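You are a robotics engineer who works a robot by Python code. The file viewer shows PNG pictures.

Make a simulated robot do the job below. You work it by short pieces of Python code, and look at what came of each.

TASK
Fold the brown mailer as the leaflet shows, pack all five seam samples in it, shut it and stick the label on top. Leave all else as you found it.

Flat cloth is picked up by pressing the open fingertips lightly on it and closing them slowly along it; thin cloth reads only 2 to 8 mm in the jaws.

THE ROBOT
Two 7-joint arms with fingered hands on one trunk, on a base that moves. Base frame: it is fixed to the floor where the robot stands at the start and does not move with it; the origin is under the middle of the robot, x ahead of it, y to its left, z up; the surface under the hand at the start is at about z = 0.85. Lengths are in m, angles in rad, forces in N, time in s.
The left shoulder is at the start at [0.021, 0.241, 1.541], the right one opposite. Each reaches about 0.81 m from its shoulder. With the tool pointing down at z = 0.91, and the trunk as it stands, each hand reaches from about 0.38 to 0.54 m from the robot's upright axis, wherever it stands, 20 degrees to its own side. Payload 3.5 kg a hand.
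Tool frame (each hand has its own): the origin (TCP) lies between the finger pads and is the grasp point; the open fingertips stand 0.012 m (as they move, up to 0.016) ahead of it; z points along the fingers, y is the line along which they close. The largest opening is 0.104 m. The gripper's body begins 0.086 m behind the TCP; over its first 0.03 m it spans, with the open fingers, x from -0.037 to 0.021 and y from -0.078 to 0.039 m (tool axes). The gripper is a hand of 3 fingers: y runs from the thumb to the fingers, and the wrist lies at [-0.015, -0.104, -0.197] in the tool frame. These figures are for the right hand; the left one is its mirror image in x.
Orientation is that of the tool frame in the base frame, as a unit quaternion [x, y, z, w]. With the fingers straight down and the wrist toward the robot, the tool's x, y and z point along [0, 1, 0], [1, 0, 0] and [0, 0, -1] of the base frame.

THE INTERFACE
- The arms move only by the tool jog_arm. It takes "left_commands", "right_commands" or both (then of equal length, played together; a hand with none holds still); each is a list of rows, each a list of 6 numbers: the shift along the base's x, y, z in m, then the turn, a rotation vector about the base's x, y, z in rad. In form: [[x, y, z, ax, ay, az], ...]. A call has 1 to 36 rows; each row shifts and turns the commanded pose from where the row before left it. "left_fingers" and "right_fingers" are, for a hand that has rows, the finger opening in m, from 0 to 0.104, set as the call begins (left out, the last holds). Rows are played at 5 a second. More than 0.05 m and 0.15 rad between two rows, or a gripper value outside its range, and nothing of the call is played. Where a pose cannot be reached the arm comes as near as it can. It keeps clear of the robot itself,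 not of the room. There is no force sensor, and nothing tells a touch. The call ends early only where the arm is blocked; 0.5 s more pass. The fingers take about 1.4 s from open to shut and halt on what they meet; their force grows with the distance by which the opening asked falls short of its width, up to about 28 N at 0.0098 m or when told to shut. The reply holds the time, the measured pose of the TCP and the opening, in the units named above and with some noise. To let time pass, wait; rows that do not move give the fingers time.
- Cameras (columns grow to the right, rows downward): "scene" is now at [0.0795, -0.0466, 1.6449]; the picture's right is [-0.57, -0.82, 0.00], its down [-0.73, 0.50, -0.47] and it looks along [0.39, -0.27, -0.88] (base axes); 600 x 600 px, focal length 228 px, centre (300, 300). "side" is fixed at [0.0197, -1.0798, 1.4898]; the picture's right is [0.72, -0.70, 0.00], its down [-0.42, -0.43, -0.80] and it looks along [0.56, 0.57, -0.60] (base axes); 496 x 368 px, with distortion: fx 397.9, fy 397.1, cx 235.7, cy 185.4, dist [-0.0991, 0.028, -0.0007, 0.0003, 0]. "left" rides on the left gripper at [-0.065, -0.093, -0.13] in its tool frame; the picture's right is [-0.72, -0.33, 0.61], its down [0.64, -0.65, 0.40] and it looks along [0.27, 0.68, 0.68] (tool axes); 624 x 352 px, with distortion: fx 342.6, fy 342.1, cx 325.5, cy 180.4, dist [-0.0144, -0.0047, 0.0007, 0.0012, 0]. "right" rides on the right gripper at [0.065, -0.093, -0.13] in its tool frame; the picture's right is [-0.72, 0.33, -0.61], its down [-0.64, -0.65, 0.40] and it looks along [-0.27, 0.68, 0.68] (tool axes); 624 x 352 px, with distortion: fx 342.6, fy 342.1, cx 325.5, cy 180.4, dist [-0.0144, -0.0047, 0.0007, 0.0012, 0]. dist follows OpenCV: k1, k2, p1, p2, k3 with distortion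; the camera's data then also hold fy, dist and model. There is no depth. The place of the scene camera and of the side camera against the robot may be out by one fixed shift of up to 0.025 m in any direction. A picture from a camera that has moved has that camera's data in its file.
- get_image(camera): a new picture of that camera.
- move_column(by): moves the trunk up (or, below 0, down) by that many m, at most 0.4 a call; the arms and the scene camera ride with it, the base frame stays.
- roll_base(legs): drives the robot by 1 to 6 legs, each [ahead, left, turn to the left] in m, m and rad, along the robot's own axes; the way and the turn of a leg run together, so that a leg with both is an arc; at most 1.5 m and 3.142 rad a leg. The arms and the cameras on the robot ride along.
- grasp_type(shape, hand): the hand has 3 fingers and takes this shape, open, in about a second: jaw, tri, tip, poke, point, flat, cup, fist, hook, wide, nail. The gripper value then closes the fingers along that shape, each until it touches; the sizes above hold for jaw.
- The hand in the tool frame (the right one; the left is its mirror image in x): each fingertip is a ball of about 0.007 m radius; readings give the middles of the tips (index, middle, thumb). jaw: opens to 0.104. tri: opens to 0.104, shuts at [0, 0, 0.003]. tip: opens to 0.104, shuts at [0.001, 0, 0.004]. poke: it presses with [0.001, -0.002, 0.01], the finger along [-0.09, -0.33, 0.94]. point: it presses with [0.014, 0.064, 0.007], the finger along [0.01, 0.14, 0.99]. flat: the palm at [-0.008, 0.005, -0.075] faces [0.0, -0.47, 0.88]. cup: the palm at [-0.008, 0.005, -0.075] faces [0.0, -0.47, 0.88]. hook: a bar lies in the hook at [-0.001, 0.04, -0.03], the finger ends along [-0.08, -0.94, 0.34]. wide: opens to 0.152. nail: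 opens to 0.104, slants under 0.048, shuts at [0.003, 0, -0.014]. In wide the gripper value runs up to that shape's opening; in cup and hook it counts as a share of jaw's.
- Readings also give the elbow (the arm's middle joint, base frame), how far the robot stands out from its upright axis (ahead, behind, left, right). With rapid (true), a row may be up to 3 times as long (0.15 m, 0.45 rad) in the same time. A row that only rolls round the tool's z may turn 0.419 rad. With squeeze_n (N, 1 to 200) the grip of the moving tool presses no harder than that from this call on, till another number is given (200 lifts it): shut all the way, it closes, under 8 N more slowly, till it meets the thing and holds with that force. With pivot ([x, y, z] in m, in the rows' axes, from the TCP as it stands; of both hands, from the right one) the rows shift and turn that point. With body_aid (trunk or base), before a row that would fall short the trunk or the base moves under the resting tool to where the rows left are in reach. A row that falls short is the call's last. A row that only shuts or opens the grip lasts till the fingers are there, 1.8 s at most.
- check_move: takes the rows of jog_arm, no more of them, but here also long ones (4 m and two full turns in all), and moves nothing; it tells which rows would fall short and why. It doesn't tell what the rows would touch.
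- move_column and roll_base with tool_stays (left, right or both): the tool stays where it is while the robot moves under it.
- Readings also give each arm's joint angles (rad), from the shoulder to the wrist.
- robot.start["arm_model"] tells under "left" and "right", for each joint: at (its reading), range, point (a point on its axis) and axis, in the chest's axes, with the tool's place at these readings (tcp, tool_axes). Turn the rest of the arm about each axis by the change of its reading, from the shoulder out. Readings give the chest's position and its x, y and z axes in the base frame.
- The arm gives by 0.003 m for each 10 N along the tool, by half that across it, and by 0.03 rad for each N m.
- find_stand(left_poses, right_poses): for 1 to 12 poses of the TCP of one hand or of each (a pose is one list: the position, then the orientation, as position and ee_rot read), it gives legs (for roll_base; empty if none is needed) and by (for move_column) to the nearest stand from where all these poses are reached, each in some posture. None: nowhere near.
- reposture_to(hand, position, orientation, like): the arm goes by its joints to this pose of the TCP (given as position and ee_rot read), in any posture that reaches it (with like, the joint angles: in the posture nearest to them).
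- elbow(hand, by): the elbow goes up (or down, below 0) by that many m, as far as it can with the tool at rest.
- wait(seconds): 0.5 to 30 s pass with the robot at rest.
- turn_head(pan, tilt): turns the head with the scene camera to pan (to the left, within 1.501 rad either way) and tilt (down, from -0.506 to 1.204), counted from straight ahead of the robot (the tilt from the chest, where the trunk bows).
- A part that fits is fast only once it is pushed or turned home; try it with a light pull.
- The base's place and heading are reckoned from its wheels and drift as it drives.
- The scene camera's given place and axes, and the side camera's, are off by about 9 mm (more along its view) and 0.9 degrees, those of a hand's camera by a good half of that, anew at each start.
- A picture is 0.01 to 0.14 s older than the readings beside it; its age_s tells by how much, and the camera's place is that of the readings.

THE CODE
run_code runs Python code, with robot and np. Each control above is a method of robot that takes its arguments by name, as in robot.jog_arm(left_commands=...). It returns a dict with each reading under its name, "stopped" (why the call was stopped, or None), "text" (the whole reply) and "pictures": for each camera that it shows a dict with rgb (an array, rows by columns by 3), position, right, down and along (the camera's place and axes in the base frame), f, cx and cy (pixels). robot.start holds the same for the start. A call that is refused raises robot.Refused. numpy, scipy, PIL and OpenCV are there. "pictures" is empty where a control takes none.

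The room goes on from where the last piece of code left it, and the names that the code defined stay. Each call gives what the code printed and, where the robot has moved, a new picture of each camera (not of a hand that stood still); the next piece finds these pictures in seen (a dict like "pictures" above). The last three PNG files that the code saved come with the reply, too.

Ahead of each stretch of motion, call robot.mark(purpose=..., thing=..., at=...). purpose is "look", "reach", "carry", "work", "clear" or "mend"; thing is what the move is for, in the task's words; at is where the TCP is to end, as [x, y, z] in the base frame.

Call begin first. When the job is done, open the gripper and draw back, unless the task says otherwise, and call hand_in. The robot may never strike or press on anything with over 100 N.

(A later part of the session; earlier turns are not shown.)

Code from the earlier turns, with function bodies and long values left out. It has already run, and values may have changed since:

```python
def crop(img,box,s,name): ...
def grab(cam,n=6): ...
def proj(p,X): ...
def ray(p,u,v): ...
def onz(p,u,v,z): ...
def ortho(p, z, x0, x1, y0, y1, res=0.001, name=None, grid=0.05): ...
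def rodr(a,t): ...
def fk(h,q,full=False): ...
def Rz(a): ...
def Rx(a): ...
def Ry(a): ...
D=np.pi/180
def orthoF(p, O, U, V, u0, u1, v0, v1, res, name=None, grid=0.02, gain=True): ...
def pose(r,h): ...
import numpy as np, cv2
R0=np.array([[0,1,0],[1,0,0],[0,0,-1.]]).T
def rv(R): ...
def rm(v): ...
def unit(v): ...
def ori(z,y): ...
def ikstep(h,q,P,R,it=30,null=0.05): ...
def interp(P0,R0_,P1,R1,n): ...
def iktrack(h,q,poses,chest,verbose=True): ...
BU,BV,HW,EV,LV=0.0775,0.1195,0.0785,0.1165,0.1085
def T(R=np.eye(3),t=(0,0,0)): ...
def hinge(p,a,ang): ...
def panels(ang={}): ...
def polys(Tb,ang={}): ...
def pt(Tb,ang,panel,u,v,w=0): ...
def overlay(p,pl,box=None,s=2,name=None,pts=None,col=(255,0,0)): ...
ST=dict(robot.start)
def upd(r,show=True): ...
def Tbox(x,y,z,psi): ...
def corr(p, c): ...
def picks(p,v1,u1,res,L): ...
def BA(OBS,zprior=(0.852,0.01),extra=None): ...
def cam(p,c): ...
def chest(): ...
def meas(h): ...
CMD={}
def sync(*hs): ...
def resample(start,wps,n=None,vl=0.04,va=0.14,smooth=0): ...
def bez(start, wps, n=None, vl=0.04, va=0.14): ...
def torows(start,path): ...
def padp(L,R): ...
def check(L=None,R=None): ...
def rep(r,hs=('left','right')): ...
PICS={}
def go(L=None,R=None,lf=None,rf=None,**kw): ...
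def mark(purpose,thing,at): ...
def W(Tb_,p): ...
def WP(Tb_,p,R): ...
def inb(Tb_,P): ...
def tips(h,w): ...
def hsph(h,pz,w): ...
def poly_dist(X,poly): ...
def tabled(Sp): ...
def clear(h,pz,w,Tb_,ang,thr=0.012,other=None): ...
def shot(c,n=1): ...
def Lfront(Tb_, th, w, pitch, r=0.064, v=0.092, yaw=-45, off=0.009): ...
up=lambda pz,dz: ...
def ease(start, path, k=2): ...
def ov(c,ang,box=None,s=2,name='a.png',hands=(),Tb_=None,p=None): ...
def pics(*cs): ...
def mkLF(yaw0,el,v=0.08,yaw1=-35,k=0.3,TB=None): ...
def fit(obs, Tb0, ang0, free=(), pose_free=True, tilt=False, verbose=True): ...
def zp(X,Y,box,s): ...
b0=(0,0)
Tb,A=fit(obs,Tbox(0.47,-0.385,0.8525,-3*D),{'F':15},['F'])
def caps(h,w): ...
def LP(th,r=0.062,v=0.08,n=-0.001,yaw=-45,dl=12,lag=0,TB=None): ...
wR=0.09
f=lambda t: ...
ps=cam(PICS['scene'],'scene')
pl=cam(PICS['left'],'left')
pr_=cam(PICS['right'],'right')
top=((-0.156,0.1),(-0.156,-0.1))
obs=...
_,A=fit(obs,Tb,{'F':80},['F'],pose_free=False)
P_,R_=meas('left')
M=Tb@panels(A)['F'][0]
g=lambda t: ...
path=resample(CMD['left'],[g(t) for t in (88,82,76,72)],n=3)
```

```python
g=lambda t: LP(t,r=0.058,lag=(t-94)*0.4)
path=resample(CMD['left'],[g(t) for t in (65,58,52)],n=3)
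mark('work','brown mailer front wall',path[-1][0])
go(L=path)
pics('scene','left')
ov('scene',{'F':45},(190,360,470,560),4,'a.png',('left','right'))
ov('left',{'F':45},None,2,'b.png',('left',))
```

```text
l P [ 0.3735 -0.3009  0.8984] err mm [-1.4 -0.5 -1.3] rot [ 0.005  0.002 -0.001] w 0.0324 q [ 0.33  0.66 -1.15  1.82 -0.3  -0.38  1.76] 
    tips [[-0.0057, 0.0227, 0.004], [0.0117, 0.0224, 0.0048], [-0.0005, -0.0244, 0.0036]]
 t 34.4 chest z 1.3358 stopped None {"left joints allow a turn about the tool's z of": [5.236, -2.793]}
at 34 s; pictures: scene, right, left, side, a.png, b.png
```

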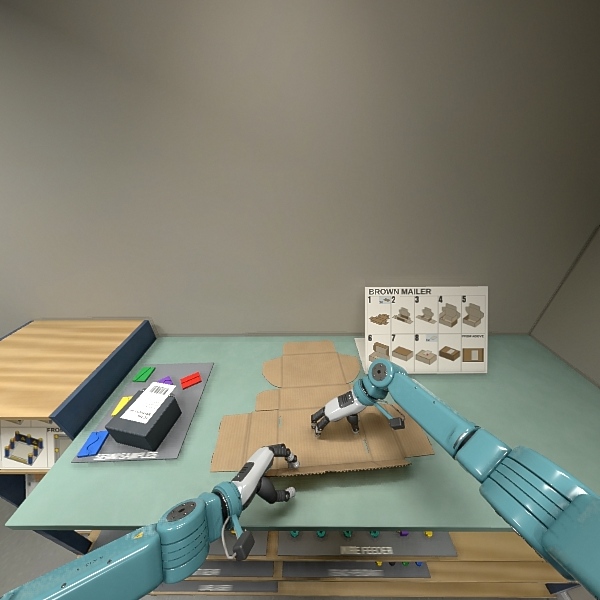

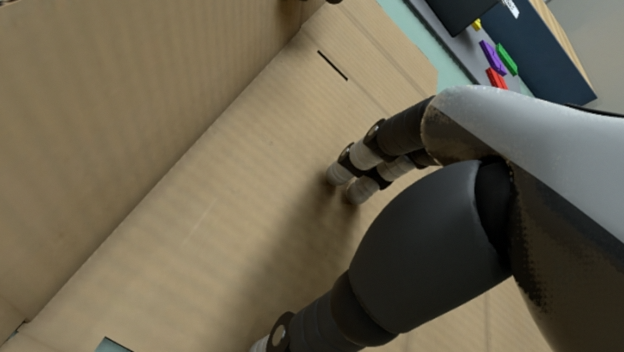

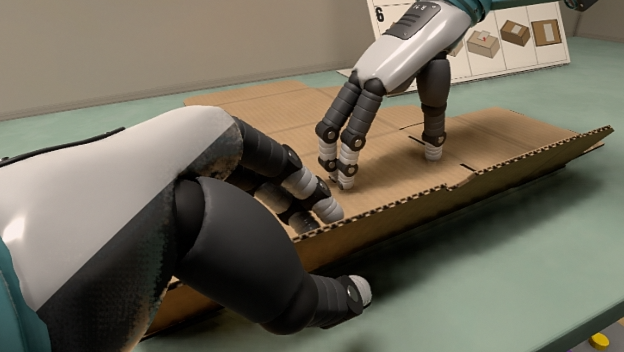

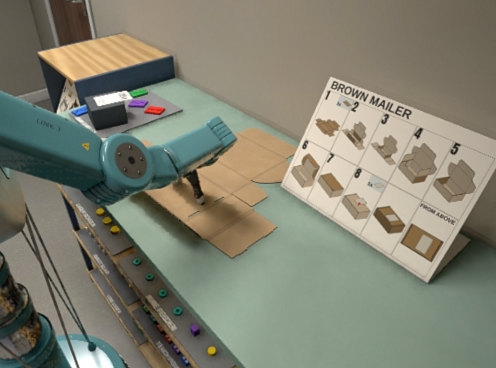

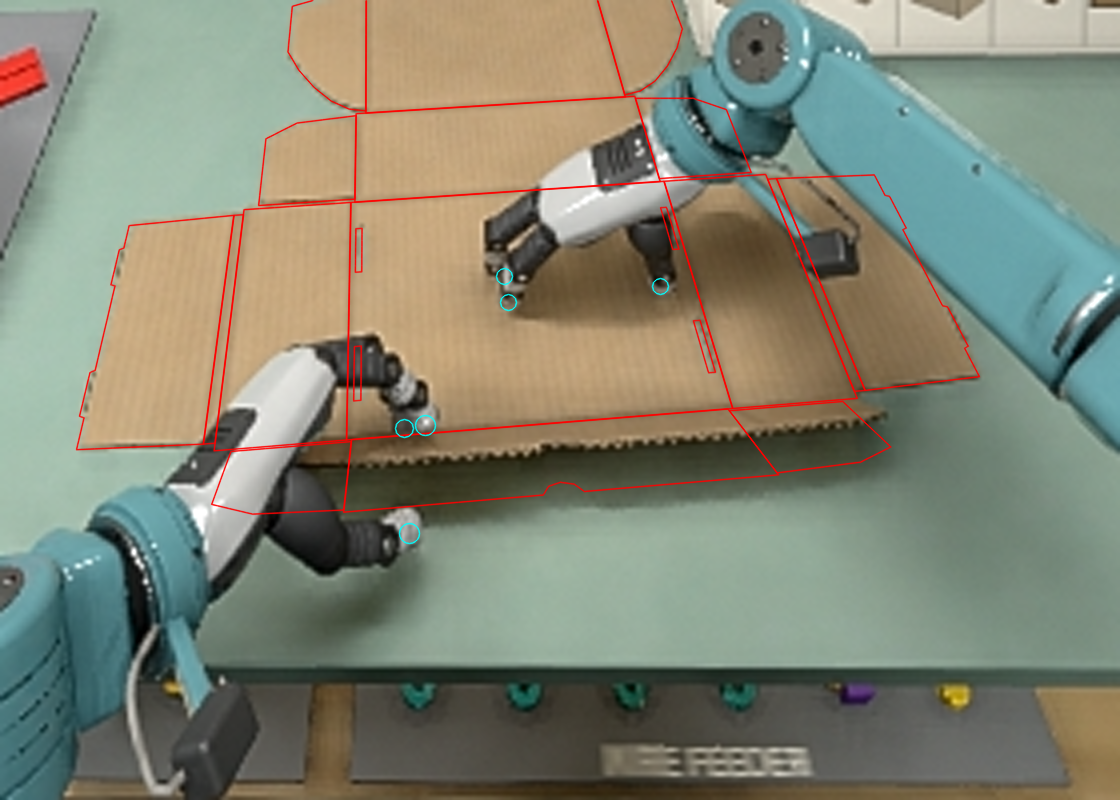

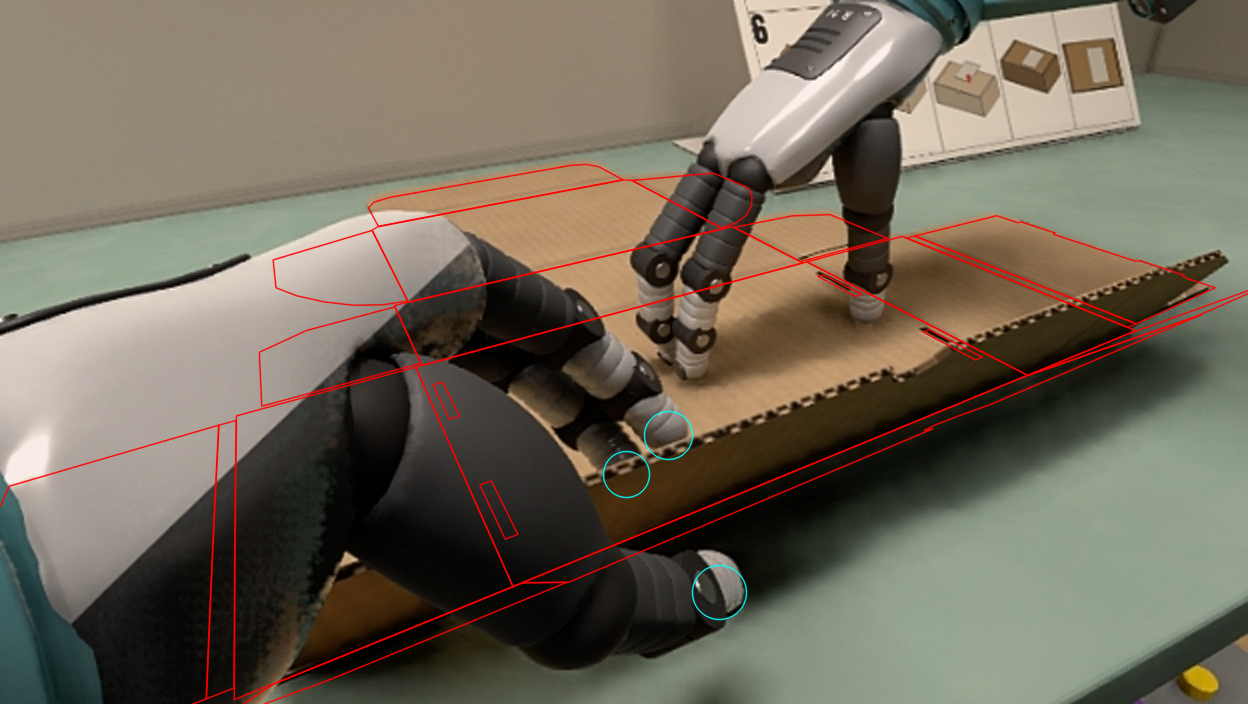

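```python
A={'F':58}
Rhold2=WP(Tb,[0.05,-0.045,0.0115],Rz(58*D)@R0)
def LT(th,r=0.062,v=0.07,off=0.0105,pitch=None):
    if pitch is None: pitch=np.interp(th,[58,110],[68,55])
    R=Ry(pitch*D)@ori(Rz(-45*D)@Ry(12*D)@[1,0,0],[0,0,1])
    tip=pt(np.eye(4),{'F':th},'F',-BU-r,v,-off)
    return WP(Tb,tip-R@np.array([0,-0.024,0.003]),R)
pathR=bez(CMD['right'],[up(CMD['right'],0.035),up(Rhold2,0.02),up(Rhold2,0.002)],n=6)+[up(Rhold2,-0.003),up(Rhold2,-0.0075)]
check(R=pathR)
check(L=resample(CMD['left'],[LT(t) for t in range(60,176,5)],vl=0.01))
for t in (58,70,90,110,130,150,175): print(t,LT(t)[0].round(3),clear('left',LT(t),0.032,Tb,{'F':t},other=hsph('right',Rhold2,wR)),clear('right',Rhold2,wR,Tb,{'F':t}))
print(CMD['left'][0],CMD['right'][0])
```

```text
check(8 rows/1): every row is in reach
check(16 rows/1): every row is in reach
58 [ 0.393 -0.314  0.907] {'F': '2(y-24,z2)'} {'base': '0(y51,z3)', 'B': '0(y51,z3)', 'table': '3(y51,z3)'}
70 [ 0.403 -0.314  0.916] {'F': '2(y-24,z2)'} {'base': '0(y51,z3)', 'B': '0(y51,z3)', 'table': '3(y51,z3)'}
90 [ 0.422 -0.314  0.925] {'F': '2(y-24,z2)'} {'base': '0(y51,z3)', 'B': '0(y51,z3)', 'table': '3(y51,z3)'}
110 [ 0.443 -0.315  0.927] {'F': '2(y-24,z2)'} {'base': '0(y51,z3)', 'B': '0(y51,z3)', 'table': '3(y51,z3)'}
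130 [ 0.464 -0.315  0.919] {'F': '2(y-24,z2)'} {'base': '0(y51,z3)', 'B': '0(y51,z3)', 'table': '3(y51,z3)'}
150 [ 0.48  -0.315  0.905] {'F': '2(y-24,z2)'} {'base': '0(y51,z3)', 'B': '0(y51,z3)', 'table': '3(y51,z3)'}
175 [ 0.493 -0.315  0.881] {'base': '7(y-24,z2)', 'F': '2(y-24,z2)', 'table': '10(y-24,z2)'} {'base': '0(y51,z3)', 'B': '0(y51,z3)', 'table': '3(y51,z3)'}
[ 0.37488728 -0.30035688  0.89974906] [ 0.48255258 -0.4257356   0.857     ]
at 34 s; pictures: scene, side
```

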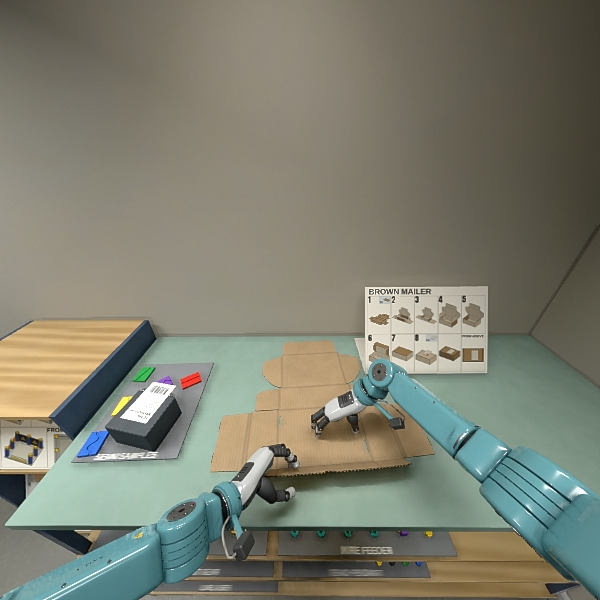

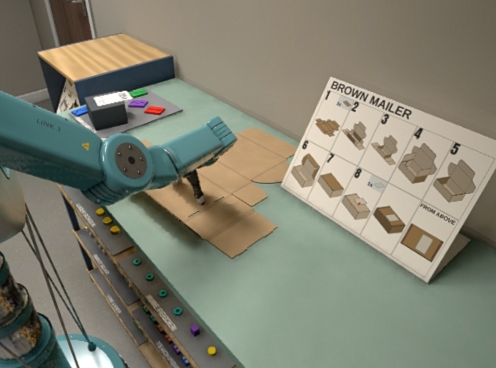

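```python
s1=up(CMD['right'],0.014)
pathR=[s1]+bez(s1,[up(s1,0.008),up(Rhold2,0.016),up(Rhold2,0.002)],n=5)+[up(Rhold2,-0.003),up(Rhold2,-0.0075)]
mark('reach','brown mailer floor',Rhold2[0])
ok=go(R=pathR)
if ok:
    path=resample(CMD['left'],[LT(t) for t in range(55,141,5)],vl=0.011)
    mark('work','brown mailer front wall',path[-1][0])
    go(L=path)
print('R',ST['right_position'],ST['right_fingertips'])
pics()
A={'F':138}
ov('scene',A,(190,360,470,560),4,'a.png',('left','right'))
ov('left',A,None,2,'b.png',('left',))
ov('right',A,None,2,'c.png',('left',))
```

```text
r P [ 0.5402 -0.428   0.8631] err mm [2.7 1.4 6.6] rot [ 0.009 -0.011 -0.001] w 0.0890 q [ 0.8   0.18 -0.72  0.82  1.11 -0.92 -0.92] 
    tips [[0.006, 0.052, 0.0045], [-0.01, 0.0503, 0.003], [0.0005, -0.0545, 0.0026]]
 t 36.4 chest z 1.3359 stopped None {"right joints allow a turn about the tool's z of": [2.094, -0.175]}
 l P [ 0.4705 -0.3157  0.9129] err mm [-2.2 -0.6 -0.1] rot [-0.003  0.002 -0.002] w 0.0312 q [ 0.38  0.47 -0.97  1.52 -0.47 -0.15  1.71] 
    tips [[-0.0057, 0.0227, 0.004], [0.0117, 0.0224, 0.0048], [-0.002, -0.0239, 0.0038]]
 t 39.1 chest z 1.336 stopped None {"left joints allow a turn about the tool's z of": [5.061, -3.665]}
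R [0.5405, -0.4285, 0.864] [[0.006, 0.052, 0.0045], [-0.012, 0.0538, 0.0046], [0.0005, -0.0525, 0.0038]]
at 39 s; pictures: scene, right, left, side, a.png, b.png, c.png
```

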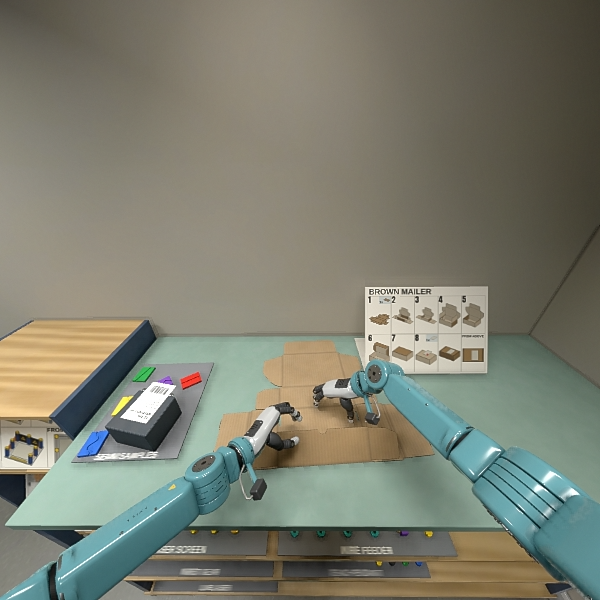

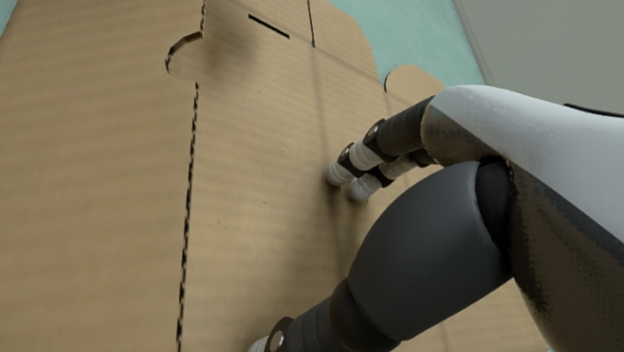

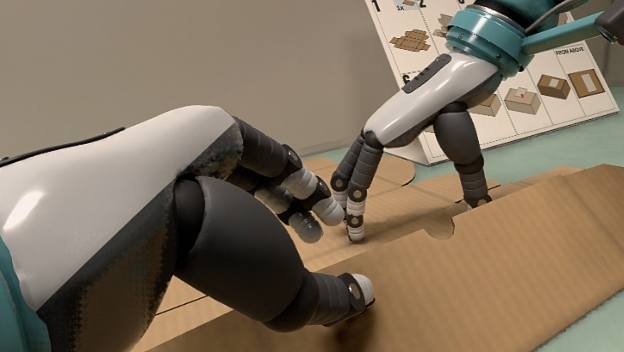

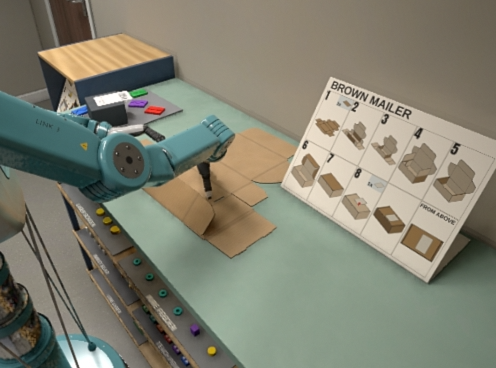

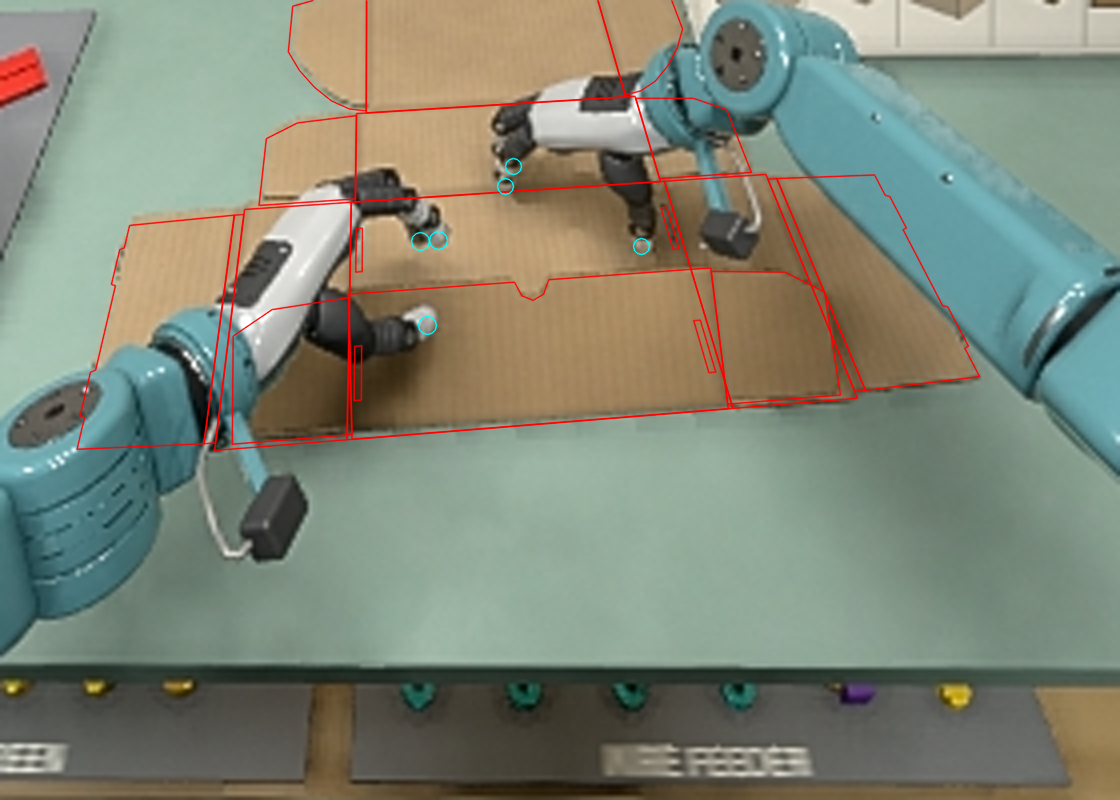

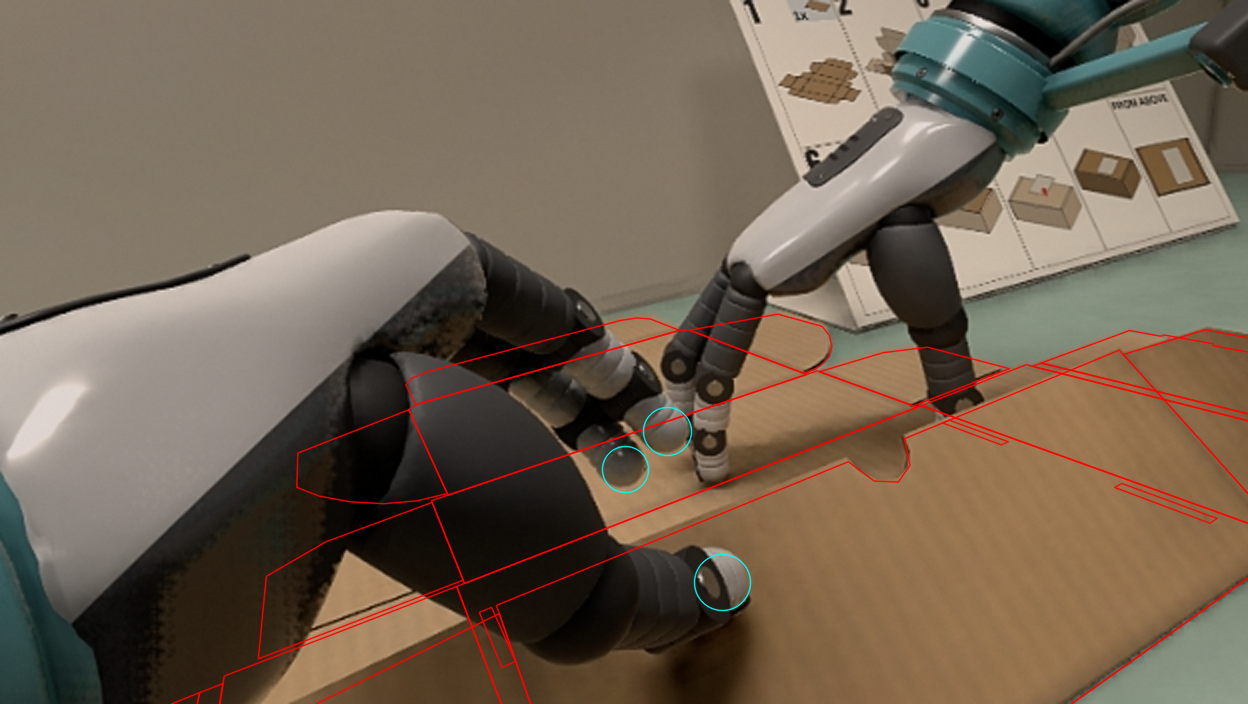

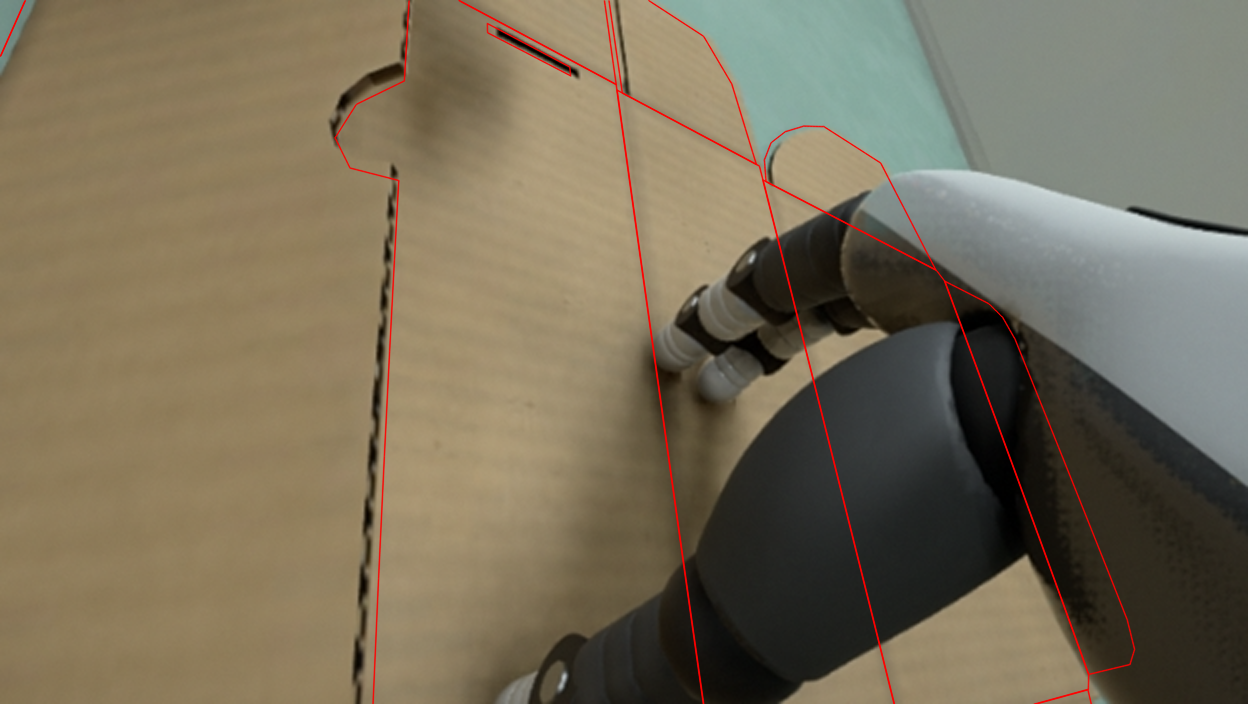

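```python
Tb=Tbox(0.4893,-0.3838,0.8525,-1.4*D)
mark('work','brown mailer front wall',LT(175)[0])
for seg in ([146,152,158],[164,170,175]):
    go(L=[LT(t) for t in seg])
    e=np.array(ST['left_position'])-CMD['left'][0]
    th=np.array(ST['left_fingertips'][2])-[0,-0.024,0.003]
    if e[2]>0.002 or np.linalg.norm(th)>0.005: print('resistance');break
pics()
A={'F':seg[-1]-3}
ov('scene',A,(190,360,470,560),4,'a.png',('left','right'))
ov('left',A,None,2,'b.png',('left',))
ov('right',A,None,2,'c.png',('left',))
```

```text
l P [ 0.4838 -0.3137  0.9043] err mm [-3.8  1.5  6.2] rot [-0.011  0.014 -0.007] w 0.0311 q [ 0.42  0.44 -0.96  1.41 -0.46 -0.07  1.71] 
    tips [[-0.0057, 0.0227, 0.004], [0.0117, 0.0224, 0.0048], [-0.0042, -0.0226, 0.0026]]
 t 40.2 chest z 1.3352 stopped None {"left joints allow a turn about the tool's z of": [1.571, -3.491]}
resistance
at 40 s; pictures: scene, left, side, a.png, b.png, c.png
```

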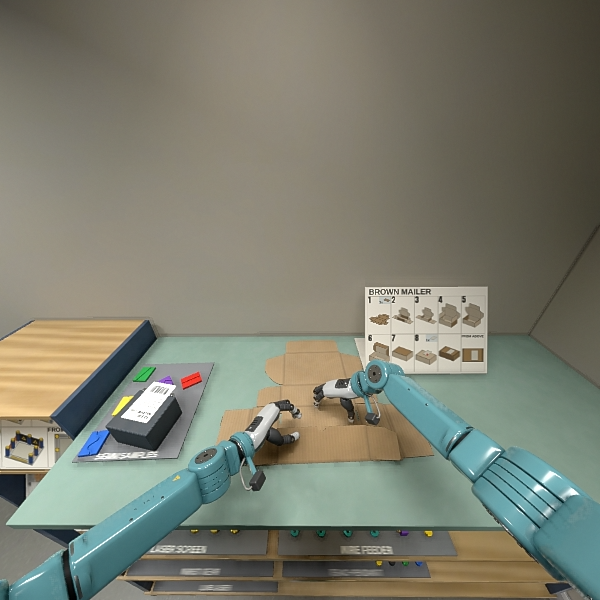

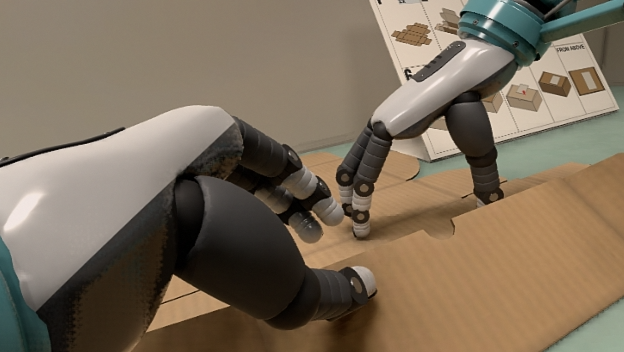

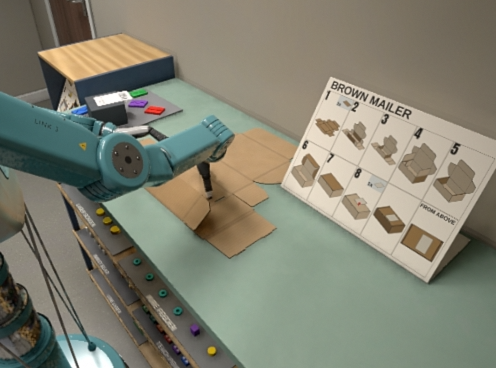

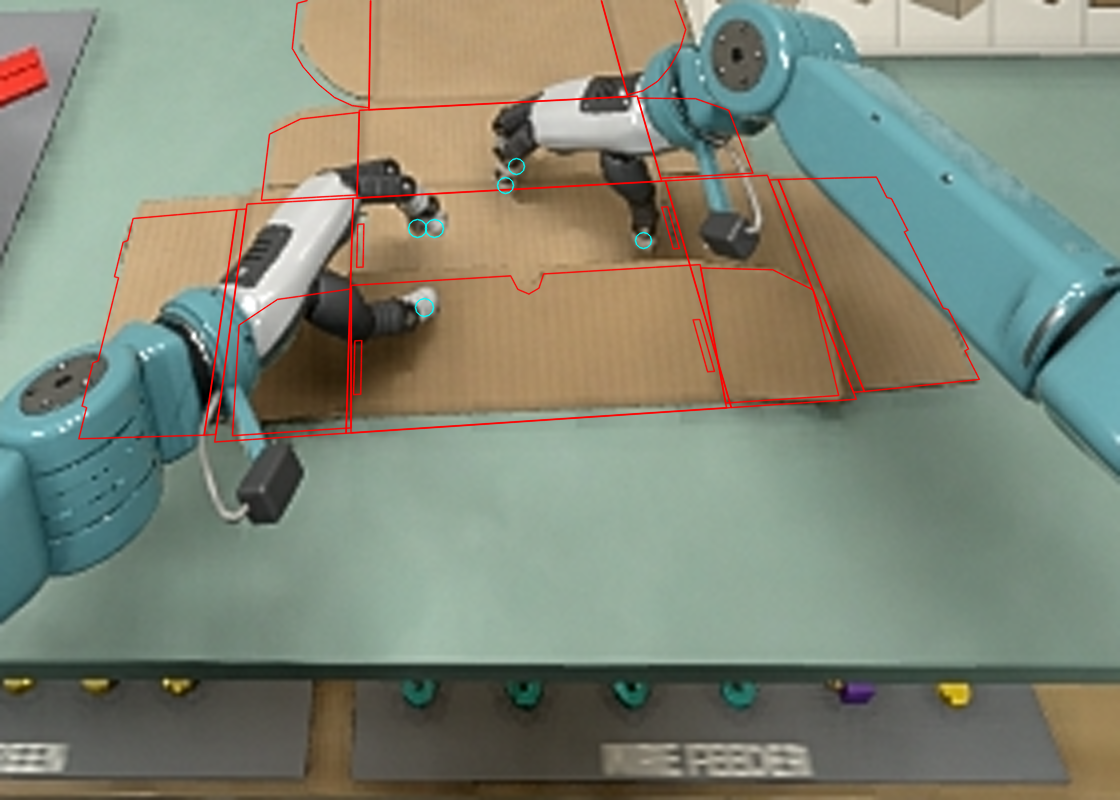

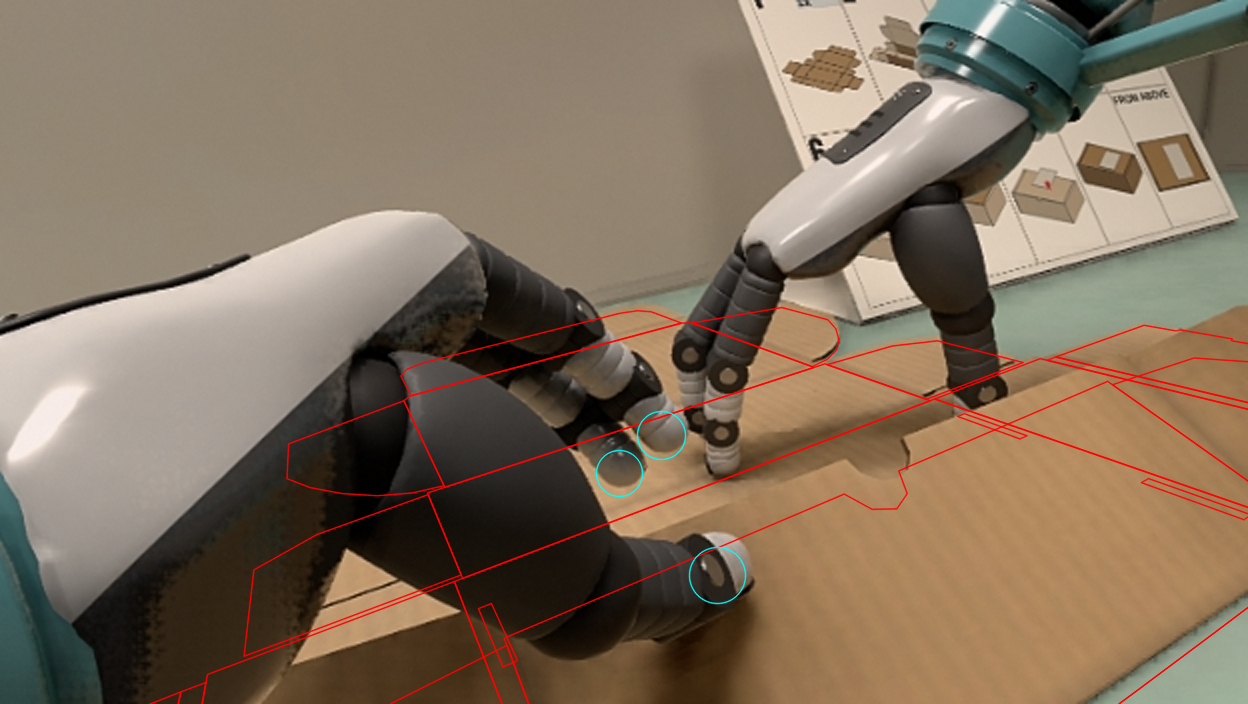

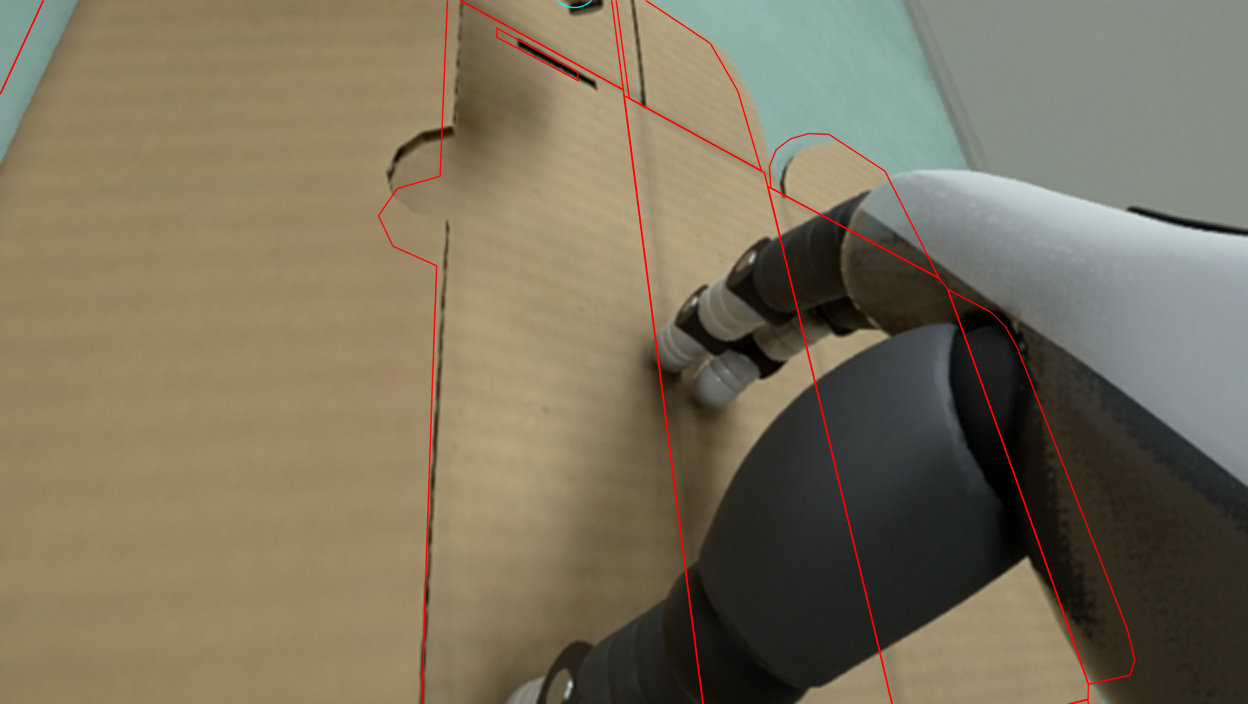

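```python
ps=cam(PICS['scene'],'scene');pl=cam(PICS['left'],'left');pr_=cam(PICS['right'],'right');bs=(190,360)
obs=[(ps,zp(141,200,bs,4),'iL',(0.071,0.282)),(ps,zp(978,383,bs,4),'iR',(-0.071,-0.282)),(ps,zp(372,100,bs,4),'B',(0.157,0.1085)),(ps,zp(540,410,bs,4),'base',((-0.0775,0),(-0.0775,0.1))),
(pr_,zp(558,64,b0,2),'base',(0.0405,0.113)),(pr_,zp(644,105,b0,2),'base',(0.079,0.1165)),(pr_,zp(452,172,b0,2),'F',(-0.156,0)),(pl,zp(878,447,b0,2),'F',(-0.156,0))]
Tb,A=fit(obs,Tb,{'F':140},['F'])
mark('work','brown mailer front wall',LT(70)[0])
go(L=[LT(140)])
r=upd(robot.wait(seconds=4),False); rep(r,['left'])
go(L=resample(CMD['left'],[LT(t) for t in range(135,61,-6)],vl=0.014))
pics()
ov('scene',{'F':70},(190,360,470,560),4,'a.png',('left','right'))
ov('left',{'F':70},None,2,'b.png',('left',))
ov('right',{'F':70},None,2,'c.png',('left',))
```

```text
pos [ 0.4939 -0.3837  0.8525] yaw -2.7 tilt [0. 0. 1.] {'F': 143.9} res [1.3 0.2 0.3 0.2 1.4 1.7 0.4 0.9]
 l P [ 0.4792 -0.316   0.9141] err mm [-1.8 -1.6  1.1] rot [-0.004  0.004 -0.003] w 0.0309 q [ 0.44  0.48 -1.01  1.48 -0.43 -0.11  1.71] 
    tips [[-0.0057, 0.0227, 0.004], [0.0117, 0.0224, 0.0048], [0.0051, -0.0227, 0.0013]]
 t 40.9 chest z 1.3343 stopped None {"left joints allow a turn about the tool's z of": [5.061, -3.491]}
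 l P [ 0.4796 -0.3142  0.9154] err mm [-1.4  0.2  2.4] rot [ 0.002  0.004 -0.001] w 0.0317 q [ 0.44  0.48 -1.01  1.47 -0.43 -0.11  1.71] 
    tips [[-0.0057, 0.0227, 0.004], [0.0117, 0.0224, 0.0048], [0.0002, -0.0238, 0.0039]]
 t 44.9 chest z 1.3344 stopped None 
 l P [ 0.4052 -0.3095  0.9099] err mm [ 0.2  1.3 -1.3] rot [-0.001 -0.004  0.002] w 0.0313 q [ 0.45  0.64 -1.2   1.75 -0.27 -0.34  1.78] 
    tips [[-0.0057, 0.0227, 0.004], [0.0117, 0.0224, 0.0048], [0.0002, -0.0238, 0.0039]]
 t 46.6 chest z 1.3345 stopped None {"left joints allow a turn about the tool's z of": [5.236, -2.967]}
at 47 s; pictures: scene, left, side, a.png, b.png, c.png
```

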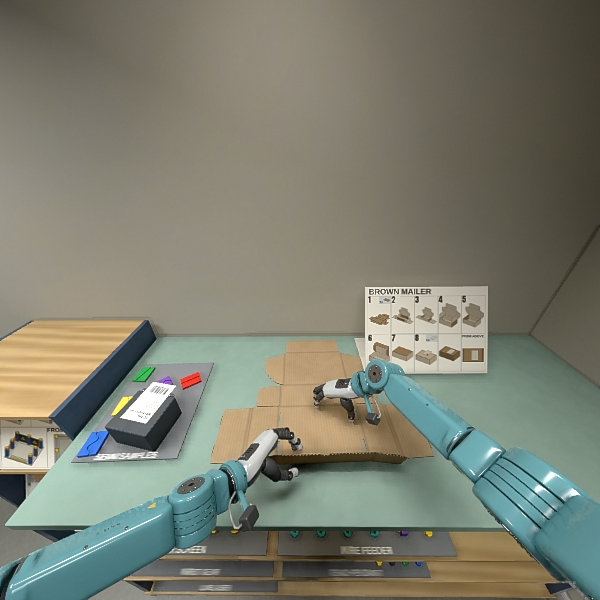

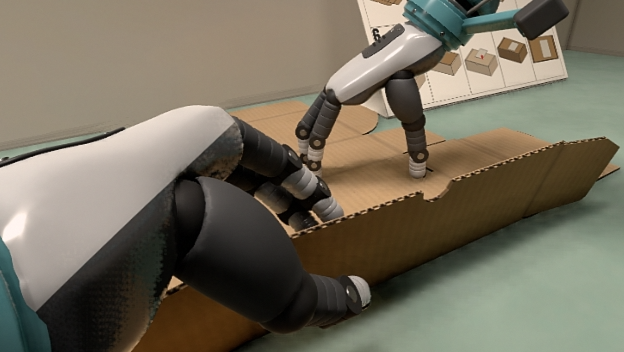

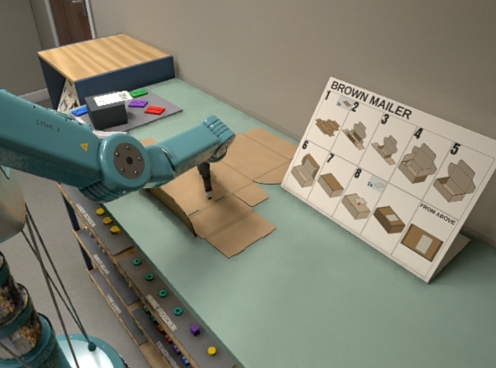

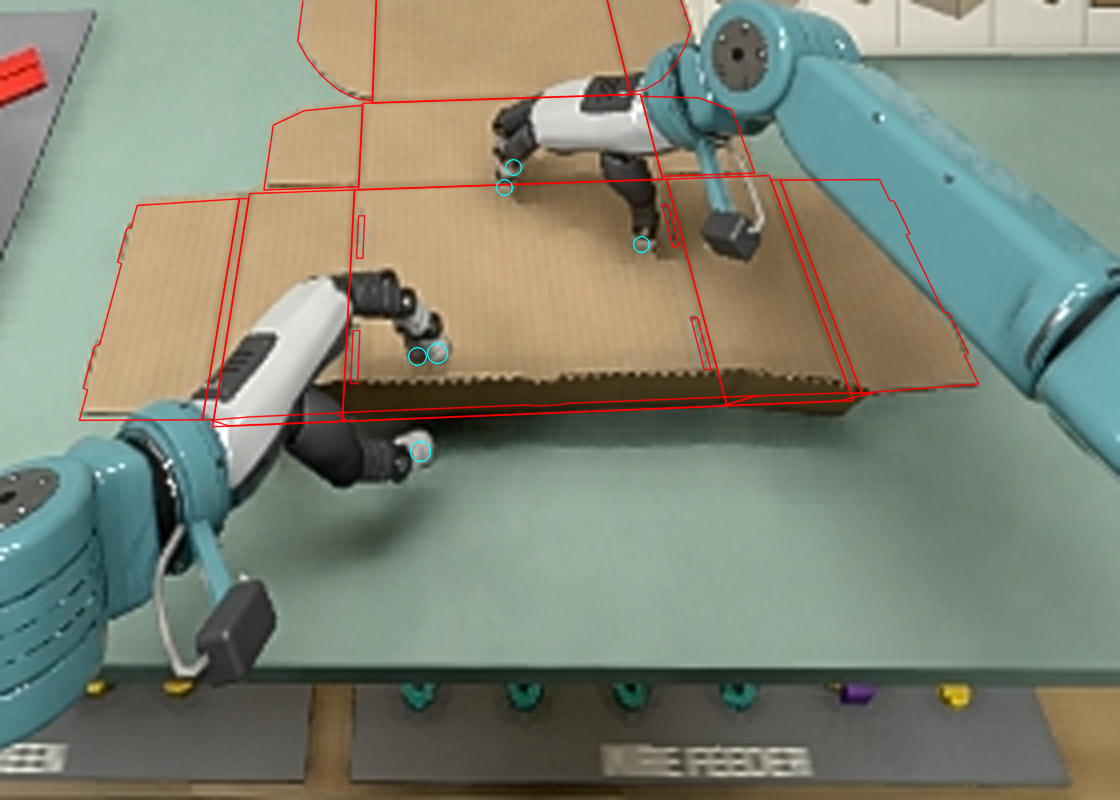

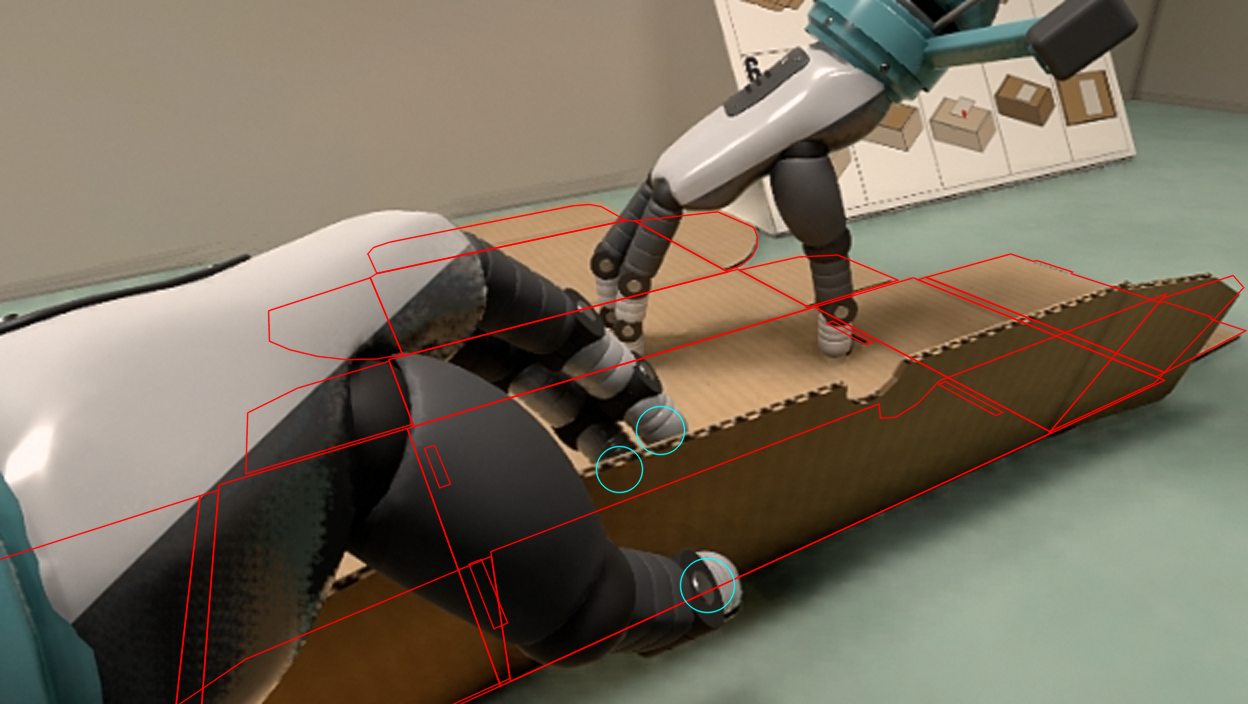

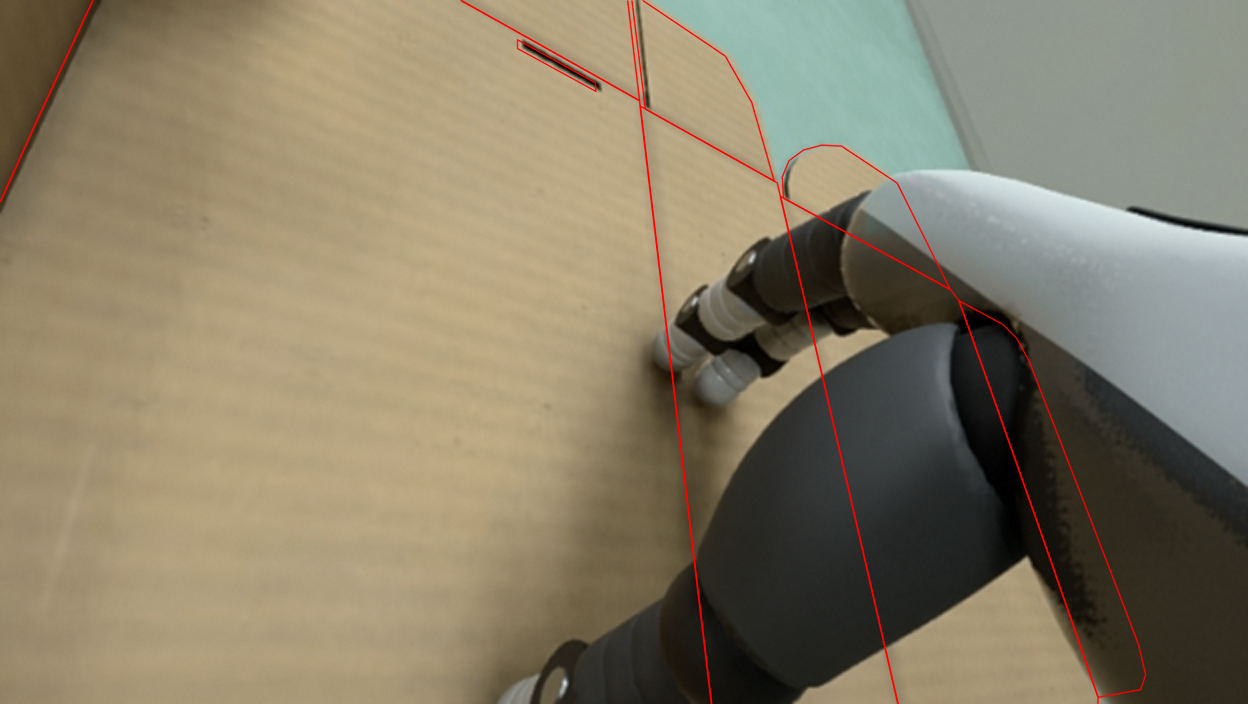

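```python
ps=cam(PICS['scene'],'scene');pl=cam(PICS['left'],'left');pr_=cam(PICS['right'],'right');bs=(190,360)
obs=[(ps,zp(141,197,bs,4),'iL',(0.071,0.282)),(ps,zp(82,412,bs,4),'iL',(-0.071,0.282)),(ps,zp(978,384,bs,4),'iR',(-0.071,-0.282)),(ps,zp(372,100,bs,4),'B',(0.157,0.1085)),
(pr_,zp(561,66,b0,2),'base',(0.0405,0.113)),(pr_,zp(648,107,b0,2),'base',(0.079,0.1165)),(pl,zp(875,371,b0,2),'F',(-0.156,0)),(pl,zp(700,431,b0,2),'F',top),(pl,zp(1125,285,b0,2),'F',(-0.156,-0.1165)),(ps,zp(650,376,bs,4),'F',top),(pl,zp(1210,275,b0,2),'eFR',(-0.1505,-0.1645)),(pl,zp(1237,292,b0,2),'eFR',(-0.1375,-0.1885)),(pl,zp(1168,400,b0,2),'eFR',(-0.080,-0.1885))]
Tb,A=fit(obs,Tb,{'F':80},['F','eFR'])
P_,R_=meas('left');M=Tb@panels(A)['F'][0]
for t in ST['left_fingertips']: print(inb(M,P_+R_@np.array(t)).round(4))
crop(PICS['left']['rgb'],(440,100,624,260),6,'a.png')
ov('side',A,(130,150,300,270),7,'b.png')
ov('scene',A,(340,420,450,490),10,'c.png')
```

```text
pos [ 0.4964 -0.3804  0.8525] yaw -3.0 tilt [0. 0. 1.] {'F': 76.7, 'eFR': -7.5} res [2.  1.8 1.6 0.8 1.8 0.8 2.3 0.6 3.9 0.1 3.7 1.6 2.7]
[-0.1391  0.0561  0.0178]
[-0.1264  0.0679  0.0196]
[-0.1337  0.0669 -0.0275]
at 47 s; pictures: a.png, b.png, c.png
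```

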